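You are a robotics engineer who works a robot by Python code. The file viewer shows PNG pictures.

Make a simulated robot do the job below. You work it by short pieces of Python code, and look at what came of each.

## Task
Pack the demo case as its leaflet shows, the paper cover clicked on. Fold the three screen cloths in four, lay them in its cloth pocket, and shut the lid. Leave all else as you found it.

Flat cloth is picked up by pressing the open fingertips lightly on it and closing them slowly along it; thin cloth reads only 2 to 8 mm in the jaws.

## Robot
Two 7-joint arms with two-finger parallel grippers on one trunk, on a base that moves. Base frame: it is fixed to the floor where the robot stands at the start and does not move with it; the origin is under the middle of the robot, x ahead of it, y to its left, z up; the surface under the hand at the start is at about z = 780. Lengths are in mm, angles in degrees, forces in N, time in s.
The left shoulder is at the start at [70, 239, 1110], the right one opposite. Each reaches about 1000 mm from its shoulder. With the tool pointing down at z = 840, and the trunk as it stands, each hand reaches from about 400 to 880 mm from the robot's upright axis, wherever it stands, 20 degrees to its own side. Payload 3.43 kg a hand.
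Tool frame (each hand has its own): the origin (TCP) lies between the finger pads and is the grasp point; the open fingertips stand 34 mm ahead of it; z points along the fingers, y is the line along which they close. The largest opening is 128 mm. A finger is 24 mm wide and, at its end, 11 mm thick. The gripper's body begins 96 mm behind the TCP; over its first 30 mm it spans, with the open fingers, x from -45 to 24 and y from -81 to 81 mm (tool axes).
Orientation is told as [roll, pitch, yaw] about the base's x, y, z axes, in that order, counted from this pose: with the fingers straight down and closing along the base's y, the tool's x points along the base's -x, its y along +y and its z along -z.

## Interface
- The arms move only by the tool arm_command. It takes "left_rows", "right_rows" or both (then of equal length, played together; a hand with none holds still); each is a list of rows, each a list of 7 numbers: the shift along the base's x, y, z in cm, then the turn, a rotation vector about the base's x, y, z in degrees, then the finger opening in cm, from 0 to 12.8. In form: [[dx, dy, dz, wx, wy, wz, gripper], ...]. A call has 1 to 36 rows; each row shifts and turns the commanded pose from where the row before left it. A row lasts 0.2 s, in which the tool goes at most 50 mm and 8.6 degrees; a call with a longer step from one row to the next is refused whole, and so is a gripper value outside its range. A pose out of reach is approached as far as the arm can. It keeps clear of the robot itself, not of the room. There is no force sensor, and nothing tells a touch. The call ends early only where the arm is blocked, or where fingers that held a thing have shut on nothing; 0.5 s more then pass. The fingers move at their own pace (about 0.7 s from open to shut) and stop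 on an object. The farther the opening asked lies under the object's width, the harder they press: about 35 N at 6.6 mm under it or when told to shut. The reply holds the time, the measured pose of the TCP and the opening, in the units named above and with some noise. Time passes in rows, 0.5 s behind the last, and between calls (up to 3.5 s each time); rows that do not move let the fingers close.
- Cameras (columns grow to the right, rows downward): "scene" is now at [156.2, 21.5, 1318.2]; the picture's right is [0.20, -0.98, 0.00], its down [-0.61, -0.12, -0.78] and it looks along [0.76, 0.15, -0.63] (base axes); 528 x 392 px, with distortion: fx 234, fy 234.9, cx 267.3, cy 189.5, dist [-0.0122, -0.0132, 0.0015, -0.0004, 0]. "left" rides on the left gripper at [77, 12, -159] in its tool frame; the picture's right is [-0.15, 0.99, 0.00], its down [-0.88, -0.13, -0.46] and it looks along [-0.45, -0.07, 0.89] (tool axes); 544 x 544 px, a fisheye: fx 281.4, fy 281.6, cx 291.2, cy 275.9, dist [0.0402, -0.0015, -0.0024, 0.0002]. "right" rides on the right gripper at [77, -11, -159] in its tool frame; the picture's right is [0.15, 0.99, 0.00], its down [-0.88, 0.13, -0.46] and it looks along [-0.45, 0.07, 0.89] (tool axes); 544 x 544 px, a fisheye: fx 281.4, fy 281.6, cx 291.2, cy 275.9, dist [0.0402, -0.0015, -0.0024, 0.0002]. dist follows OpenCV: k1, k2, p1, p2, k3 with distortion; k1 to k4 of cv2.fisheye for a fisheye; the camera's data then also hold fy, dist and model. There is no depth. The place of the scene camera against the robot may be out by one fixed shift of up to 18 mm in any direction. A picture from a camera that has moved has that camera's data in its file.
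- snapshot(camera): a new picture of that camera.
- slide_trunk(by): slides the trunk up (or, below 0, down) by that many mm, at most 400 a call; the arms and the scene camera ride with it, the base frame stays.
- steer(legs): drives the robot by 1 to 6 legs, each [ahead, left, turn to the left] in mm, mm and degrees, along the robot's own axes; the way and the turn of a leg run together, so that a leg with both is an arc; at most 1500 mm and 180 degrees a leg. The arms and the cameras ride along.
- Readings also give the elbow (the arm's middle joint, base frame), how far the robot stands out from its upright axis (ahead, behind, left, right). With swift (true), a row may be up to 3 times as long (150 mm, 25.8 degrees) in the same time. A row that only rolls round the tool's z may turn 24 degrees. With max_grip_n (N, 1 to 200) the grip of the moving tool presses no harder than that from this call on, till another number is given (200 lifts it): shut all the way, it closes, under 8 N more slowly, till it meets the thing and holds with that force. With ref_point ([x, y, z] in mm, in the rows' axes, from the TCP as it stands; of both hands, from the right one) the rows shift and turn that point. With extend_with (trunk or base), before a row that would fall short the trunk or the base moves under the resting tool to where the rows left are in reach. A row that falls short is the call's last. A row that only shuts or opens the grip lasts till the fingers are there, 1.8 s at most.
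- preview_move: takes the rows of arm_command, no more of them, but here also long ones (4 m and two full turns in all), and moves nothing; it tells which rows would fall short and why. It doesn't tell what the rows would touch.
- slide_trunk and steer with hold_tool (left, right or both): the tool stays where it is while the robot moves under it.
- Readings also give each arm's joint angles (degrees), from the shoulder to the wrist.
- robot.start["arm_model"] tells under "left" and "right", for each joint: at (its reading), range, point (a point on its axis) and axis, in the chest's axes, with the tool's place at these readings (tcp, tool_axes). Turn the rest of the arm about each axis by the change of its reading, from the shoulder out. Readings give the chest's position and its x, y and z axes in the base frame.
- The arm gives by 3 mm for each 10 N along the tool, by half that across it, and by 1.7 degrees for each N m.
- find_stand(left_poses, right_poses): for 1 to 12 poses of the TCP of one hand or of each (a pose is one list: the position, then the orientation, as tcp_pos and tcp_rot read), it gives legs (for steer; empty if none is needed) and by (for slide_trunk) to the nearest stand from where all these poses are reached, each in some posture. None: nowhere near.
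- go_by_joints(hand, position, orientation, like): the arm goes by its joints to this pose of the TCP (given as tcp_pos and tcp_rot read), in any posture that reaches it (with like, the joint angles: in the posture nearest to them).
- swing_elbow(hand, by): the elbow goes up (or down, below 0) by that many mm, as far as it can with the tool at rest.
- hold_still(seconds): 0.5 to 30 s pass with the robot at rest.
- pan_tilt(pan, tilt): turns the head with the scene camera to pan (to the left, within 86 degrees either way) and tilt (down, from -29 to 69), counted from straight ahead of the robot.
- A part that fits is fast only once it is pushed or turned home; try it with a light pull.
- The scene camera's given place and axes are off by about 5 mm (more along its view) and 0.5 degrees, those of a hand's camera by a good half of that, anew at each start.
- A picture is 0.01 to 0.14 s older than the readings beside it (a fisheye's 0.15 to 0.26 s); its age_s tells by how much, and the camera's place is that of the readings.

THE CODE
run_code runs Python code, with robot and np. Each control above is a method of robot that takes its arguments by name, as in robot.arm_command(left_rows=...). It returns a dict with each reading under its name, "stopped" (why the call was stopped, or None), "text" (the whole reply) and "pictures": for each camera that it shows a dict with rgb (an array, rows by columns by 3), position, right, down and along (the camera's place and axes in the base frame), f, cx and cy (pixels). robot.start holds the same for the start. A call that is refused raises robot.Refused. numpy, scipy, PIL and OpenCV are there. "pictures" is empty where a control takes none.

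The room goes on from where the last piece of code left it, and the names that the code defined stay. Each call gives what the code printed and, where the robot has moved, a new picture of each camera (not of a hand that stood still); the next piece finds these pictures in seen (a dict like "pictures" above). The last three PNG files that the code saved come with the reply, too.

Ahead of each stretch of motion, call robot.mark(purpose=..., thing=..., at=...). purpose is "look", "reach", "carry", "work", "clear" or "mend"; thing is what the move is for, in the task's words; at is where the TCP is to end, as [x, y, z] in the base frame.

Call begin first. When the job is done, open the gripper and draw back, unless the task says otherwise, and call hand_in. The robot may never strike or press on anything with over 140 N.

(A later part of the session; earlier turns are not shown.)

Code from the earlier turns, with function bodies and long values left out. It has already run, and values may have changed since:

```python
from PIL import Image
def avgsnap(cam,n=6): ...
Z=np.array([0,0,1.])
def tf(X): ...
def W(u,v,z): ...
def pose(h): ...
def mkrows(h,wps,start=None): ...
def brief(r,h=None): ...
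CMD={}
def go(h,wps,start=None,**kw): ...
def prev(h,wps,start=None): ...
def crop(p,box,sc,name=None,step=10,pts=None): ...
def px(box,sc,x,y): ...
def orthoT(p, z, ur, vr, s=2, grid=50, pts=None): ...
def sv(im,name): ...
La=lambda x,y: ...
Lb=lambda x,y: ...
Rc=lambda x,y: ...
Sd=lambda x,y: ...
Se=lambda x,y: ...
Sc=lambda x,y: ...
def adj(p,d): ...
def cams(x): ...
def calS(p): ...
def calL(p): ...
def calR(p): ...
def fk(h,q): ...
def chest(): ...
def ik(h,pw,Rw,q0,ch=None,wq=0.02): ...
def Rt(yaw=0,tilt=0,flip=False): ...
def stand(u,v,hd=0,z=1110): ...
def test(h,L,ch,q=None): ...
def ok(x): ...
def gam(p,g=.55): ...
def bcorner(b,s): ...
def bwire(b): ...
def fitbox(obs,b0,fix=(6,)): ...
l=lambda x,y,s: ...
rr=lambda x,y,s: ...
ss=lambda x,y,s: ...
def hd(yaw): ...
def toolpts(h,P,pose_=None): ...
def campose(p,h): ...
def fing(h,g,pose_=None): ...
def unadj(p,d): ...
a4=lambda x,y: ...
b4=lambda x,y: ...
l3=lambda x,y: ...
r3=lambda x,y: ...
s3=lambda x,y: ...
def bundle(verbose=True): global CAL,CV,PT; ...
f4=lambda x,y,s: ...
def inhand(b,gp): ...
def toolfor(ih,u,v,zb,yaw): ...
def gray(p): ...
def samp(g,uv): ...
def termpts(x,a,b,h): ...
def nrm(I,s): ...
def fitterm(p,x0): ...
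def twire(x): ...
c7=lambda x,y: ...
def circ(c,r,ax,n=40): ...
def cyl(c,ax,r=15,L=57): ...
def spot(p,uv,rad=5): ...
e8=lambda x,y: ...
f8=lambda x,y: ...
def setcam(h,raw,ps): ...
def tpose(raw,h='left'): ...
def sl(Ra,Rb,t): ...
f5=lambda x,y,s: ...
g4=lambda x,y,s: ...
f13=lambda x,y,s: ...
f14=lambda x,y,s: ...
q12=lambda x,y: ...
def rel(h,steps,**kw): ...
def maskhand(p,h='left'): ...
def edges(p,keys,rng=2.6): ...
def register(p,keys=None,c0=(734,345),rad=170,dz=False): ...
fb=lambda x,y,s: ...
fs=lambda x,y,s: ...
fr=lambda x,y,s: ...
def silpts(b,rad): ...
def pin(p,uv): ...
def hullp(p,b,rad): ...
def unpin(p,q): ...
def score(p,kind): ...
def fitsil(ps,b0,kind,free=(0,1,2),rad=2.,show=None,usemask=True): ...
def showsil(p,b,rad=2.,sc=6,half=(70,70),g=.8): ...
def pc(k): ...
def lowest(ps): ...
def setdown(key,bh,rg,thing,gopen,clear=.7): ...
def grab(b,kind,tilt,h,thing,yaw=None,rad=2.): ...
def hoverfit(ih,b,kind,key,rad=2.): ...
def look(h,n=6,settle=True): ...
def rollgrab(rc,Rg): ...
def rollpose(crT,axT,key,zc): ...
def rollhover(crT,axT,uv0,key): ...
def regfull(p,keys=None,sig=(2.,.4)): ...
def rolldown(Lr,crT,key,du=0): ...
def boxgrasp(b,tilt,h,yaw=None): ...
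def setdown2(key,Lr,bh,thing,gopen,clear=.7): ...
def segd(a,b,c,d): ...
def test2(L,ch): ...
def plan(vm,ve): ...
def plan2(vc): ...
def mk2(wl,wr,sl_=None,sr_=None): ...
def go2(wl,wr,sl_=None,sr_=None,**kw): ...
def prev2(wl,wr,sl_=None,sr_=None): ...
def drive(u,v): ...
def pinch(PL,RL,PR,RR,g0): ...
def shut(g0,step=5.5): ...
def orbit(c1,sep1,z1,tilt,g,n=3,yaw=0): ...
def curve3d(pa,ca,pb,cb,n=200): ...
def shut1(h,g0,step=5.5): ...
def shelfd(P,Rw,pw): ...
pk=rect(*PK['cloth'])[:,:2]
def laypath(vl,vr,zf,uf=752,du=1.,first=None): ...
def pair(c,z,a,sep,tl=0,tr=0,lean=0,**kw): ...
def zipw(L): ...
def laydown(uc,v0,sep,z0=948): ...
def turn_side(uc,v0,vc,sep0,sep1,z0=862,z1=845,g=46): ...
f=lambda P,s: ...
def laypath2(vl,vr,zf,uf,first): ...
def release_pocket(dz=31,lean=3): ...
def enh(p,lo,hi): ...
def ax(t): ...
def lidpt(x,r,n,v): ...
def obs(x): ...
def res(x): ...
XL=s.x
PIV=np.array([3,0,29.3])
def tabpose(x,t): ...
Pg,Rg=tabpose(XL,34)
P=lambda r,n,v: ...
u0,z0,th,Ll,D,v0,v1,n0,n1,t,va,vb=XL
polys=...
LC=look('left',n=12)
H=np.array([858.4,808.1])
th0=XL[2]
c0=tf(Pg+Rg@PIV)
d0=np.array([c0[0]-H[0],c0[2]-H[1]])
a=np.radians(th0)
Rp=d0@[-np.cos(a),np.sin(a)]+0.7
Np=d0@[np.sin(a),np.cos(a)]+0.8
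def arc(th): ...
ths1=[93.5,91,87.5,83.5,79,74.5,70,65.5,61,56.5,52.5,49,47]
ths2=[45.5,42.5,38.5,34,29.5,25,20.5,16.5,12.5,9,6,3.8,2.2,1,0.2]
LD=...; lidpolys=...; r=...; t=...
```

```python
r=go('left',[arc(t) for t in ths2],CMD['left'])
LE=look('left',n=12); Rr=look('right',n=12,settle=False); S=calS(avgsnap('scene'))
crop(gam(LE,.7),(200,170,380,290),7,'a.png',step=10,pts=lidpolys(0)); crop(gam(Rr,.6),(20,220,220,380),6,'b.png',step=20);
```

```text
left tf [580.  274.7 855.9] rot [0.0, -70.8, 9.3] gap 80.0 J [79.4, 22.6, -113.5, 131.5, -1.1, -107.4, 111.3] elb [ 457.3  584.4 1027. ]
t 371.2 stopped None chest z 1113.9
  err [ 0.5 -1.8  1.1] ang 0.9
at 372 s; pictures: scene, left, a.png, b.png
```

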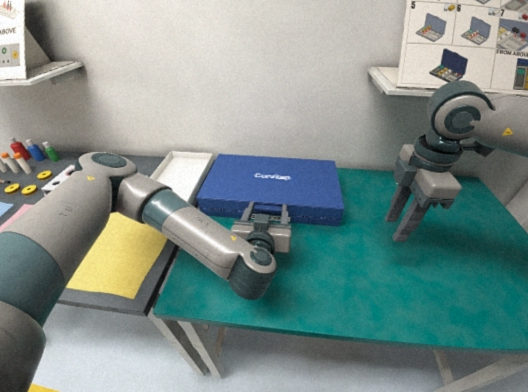

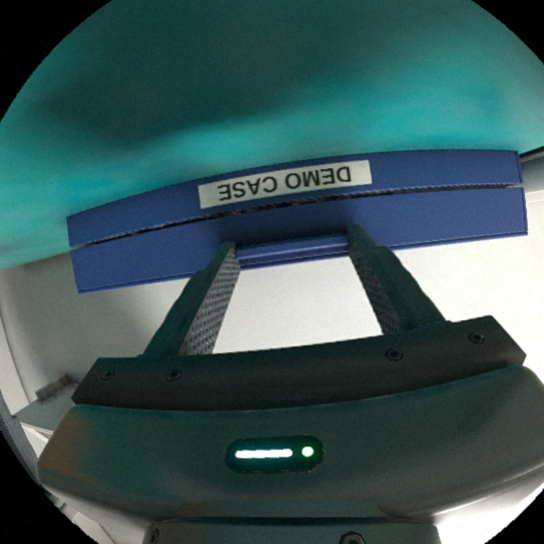

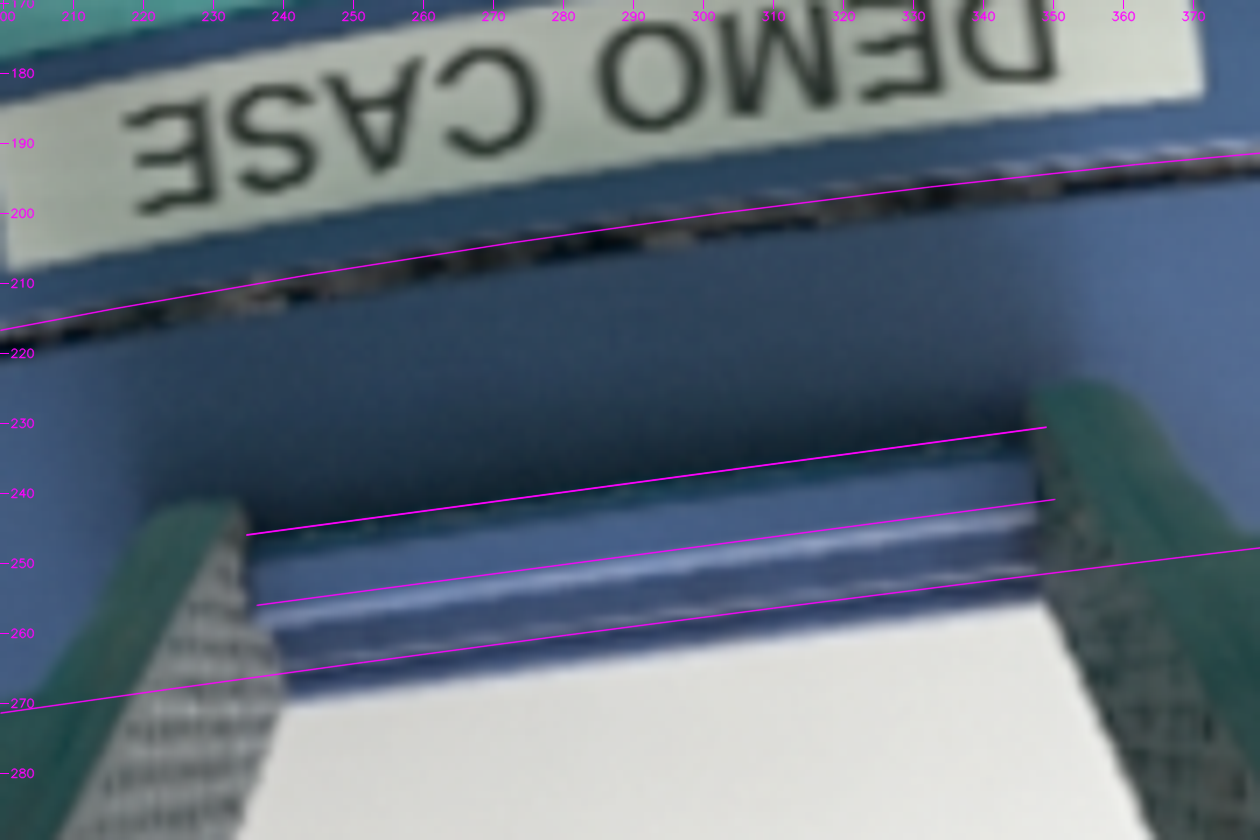

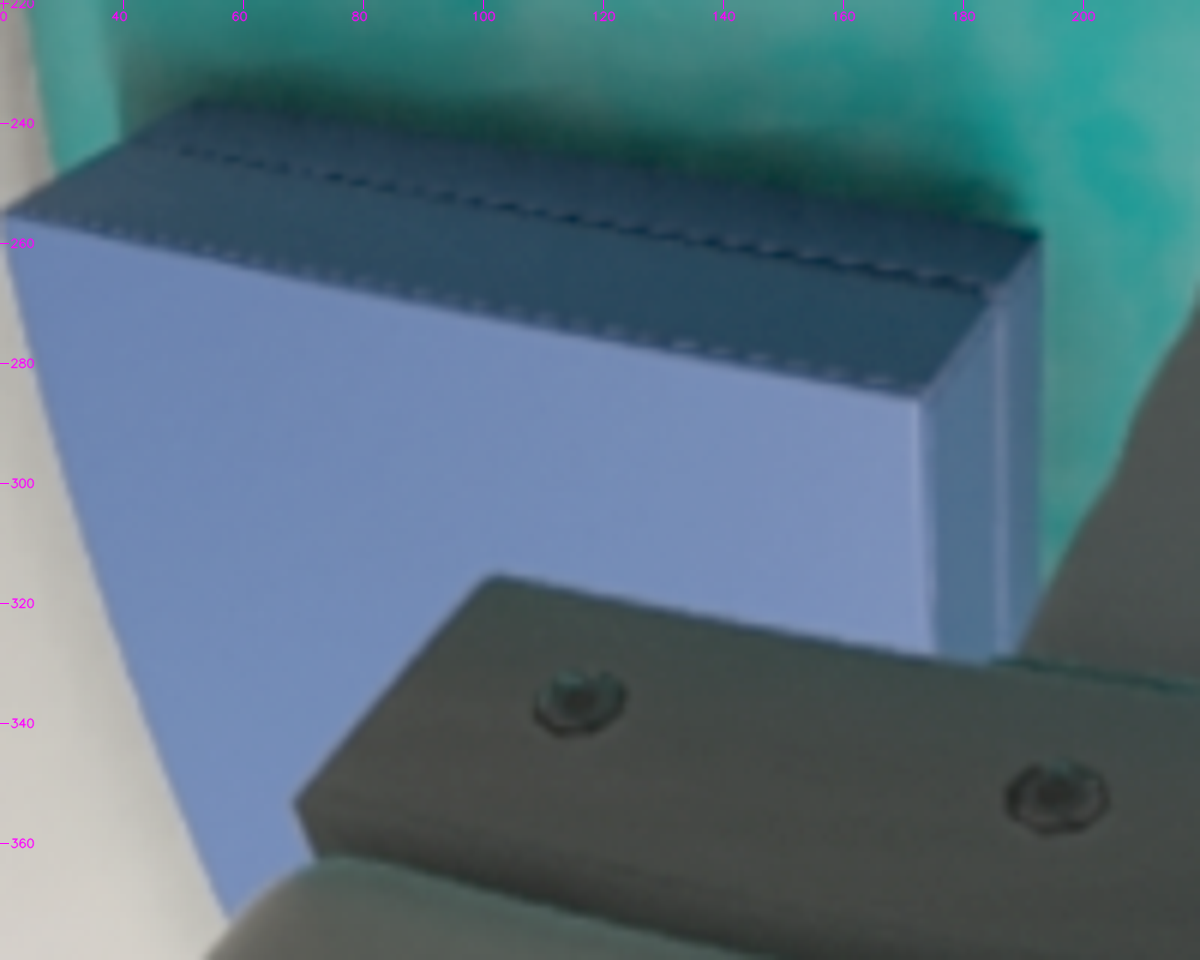

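```python
p,R=CMD['left']
r=go('left',[dict(p=p-4.5*Z,v=2.3),dict(n=1)],CMD['left'])
LF=look('left',n=12)
crop(gam(LF,.7),(200,170,380,290),7,'a.png',step=10,pts=lidpolys(0));
```

```text
left tf [579.6 274.7 853.2] rot [0.0, -70.9, 9.3] gap 80.0 J [79.0, 22.5, -113.7, 131.3, -1.7, -107.4, 111.3] elb [ 457.2  583.4 1024. ]
t 372.4 stopped None chest z 1114.0
  err [ 0.1 -1.9  2.9] ang 1.0
at 373 s; pictures: scene, a.png
```

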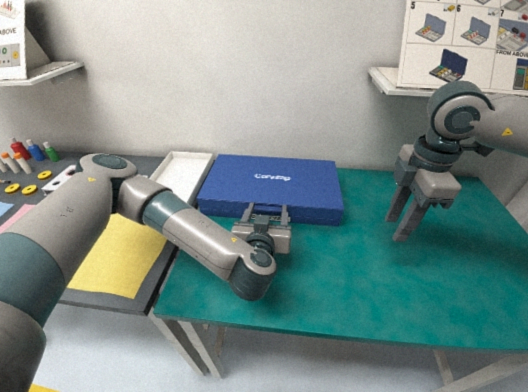

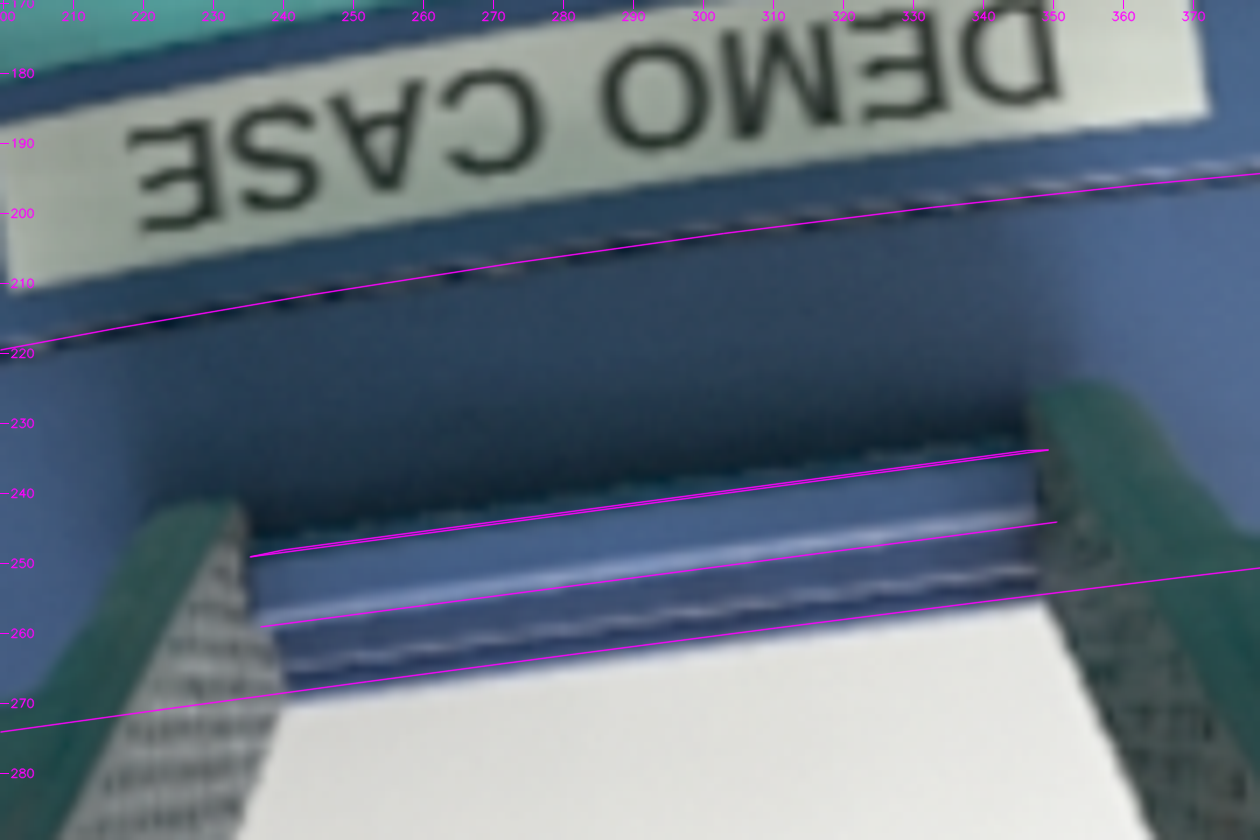

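```python
p,R=CMD['left']
wps=[dict(p=p+1.5*Z,g=100,n=2),dict(p=p-ax(70)*28+3*Z,R=Rt(0,66),v=16,b=14),dict(p=W(525,280,945),R=Rt(0,38),v=28)]
r=prev('left',wps)
if 'every row' in r['text']:
    robot.mark(purpose='clear',thing='lid of the demo case',at=[float(x) for x in wps[-1]['p']])
    r=go('left',wps,CMD['left'],max_grip_n=200)
    L=look('left',n=12); Rr=look('right',n=12,settle=False); S=calS(avgsnap('scene'))
    crop(gam(L,.7),(90,130,500,330),3,'a.png',step=40); crop(gam(Rr,.6),(20,220,220,380),6,'b.png',step=20)
    sv(np.array(Image.fromarray(S['rgb']).resize((1056,784),Image.BICUBIC)),'s.png')
```

```text
8 rows: every row is in reach
left tf [525.2 279.1 945.3] rot [0.1, -38.3, 9.1] gap 100.0 J [93.7, 26.3, -90.2, 136.3, 56.7, -101.0, 106.5] elb [ 458.   607.6 1139. ]
t 375.3 stopped None chest z 1112.8
  err [ 0.2 -0.9  0.3] ang 0.3
at 376 s; pictures: scene, left, a.png, b.png, s.png
```

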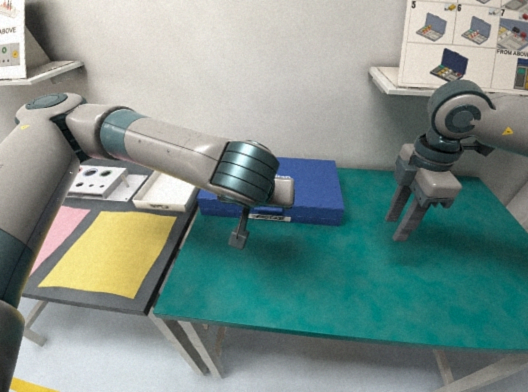

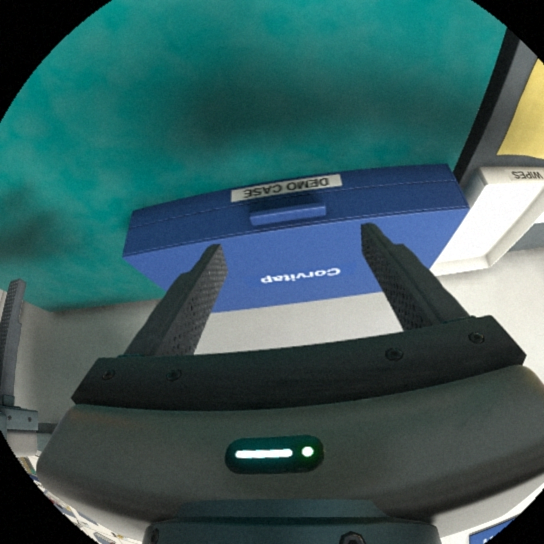

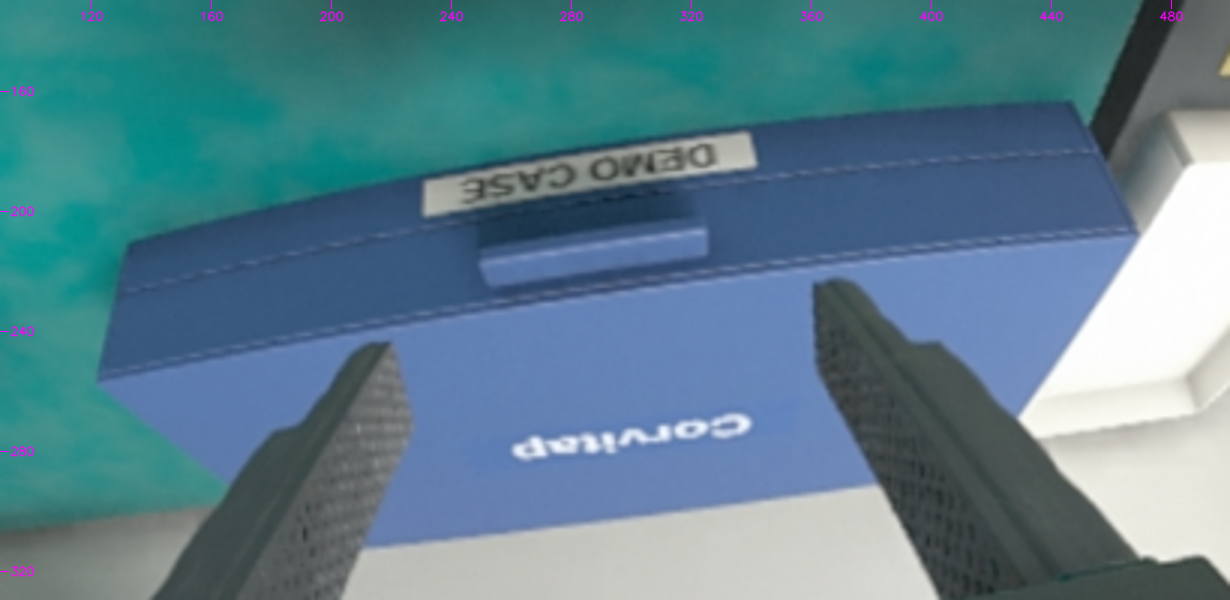

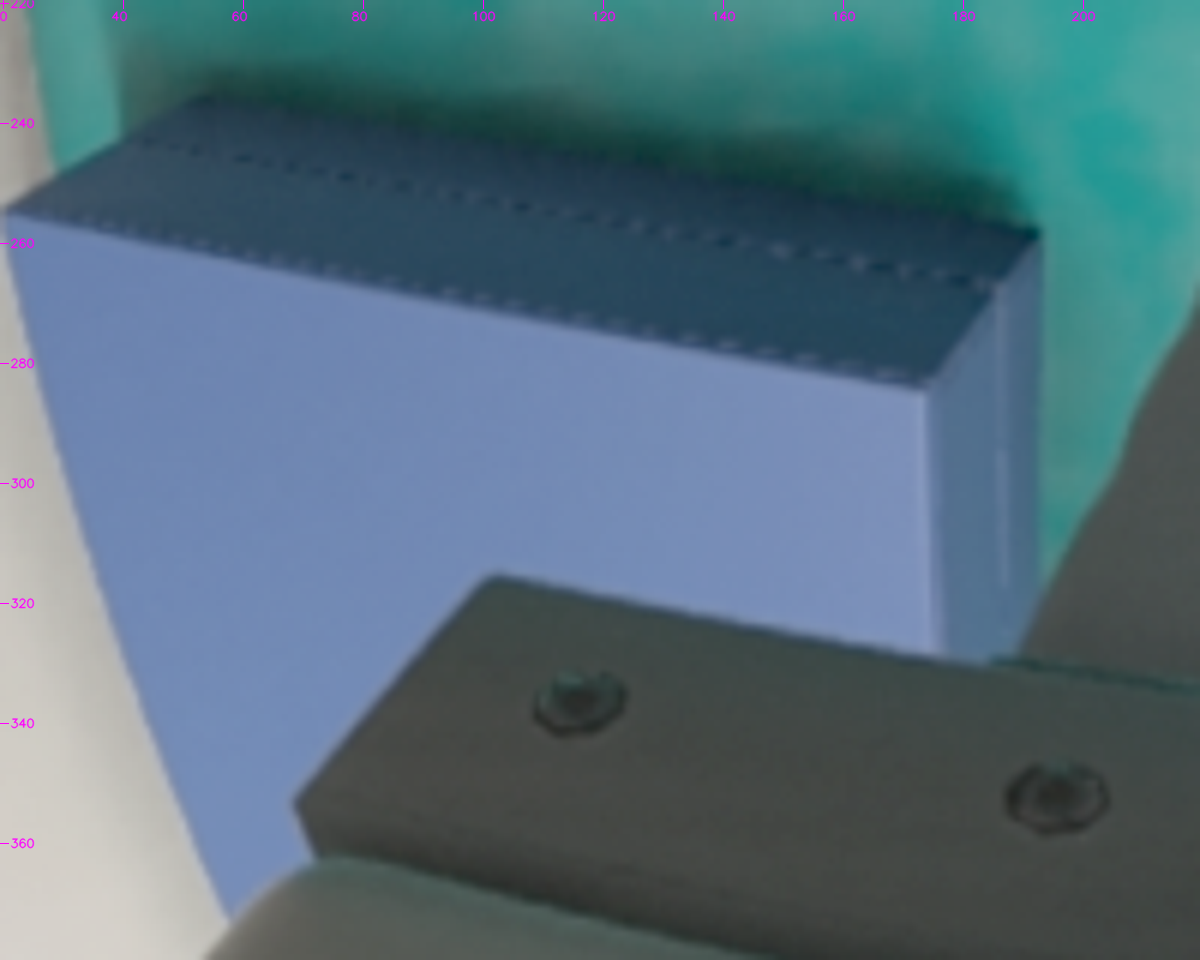

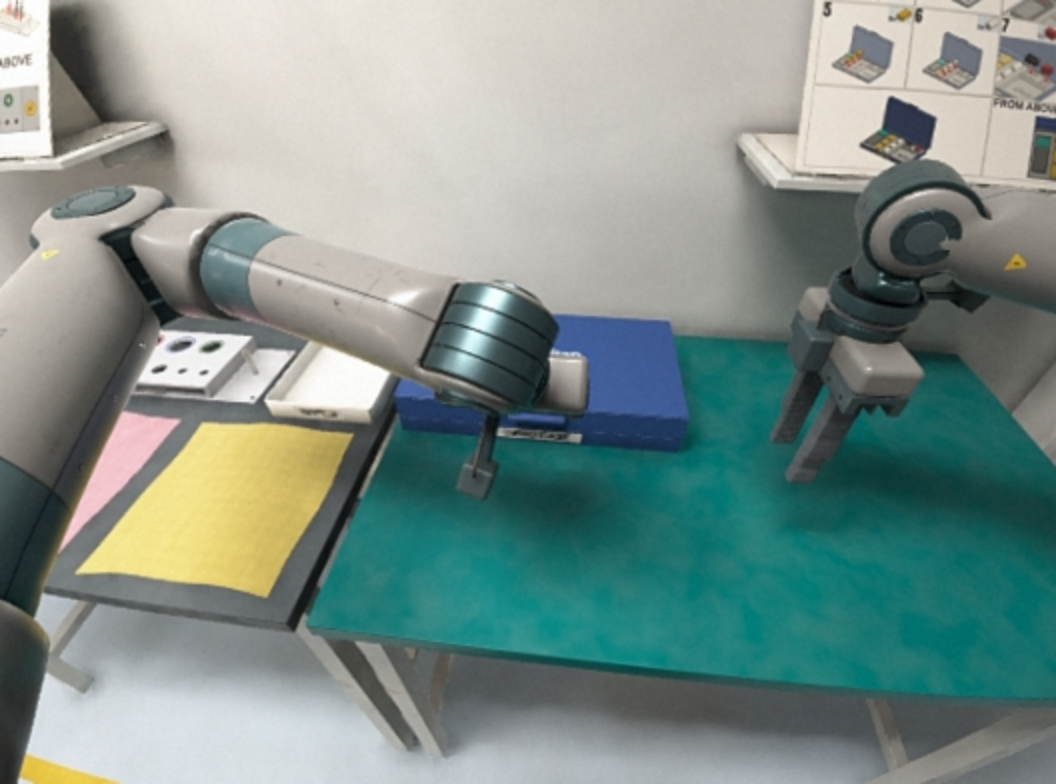

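Request:
hand_in()

```text
Handed in.
```

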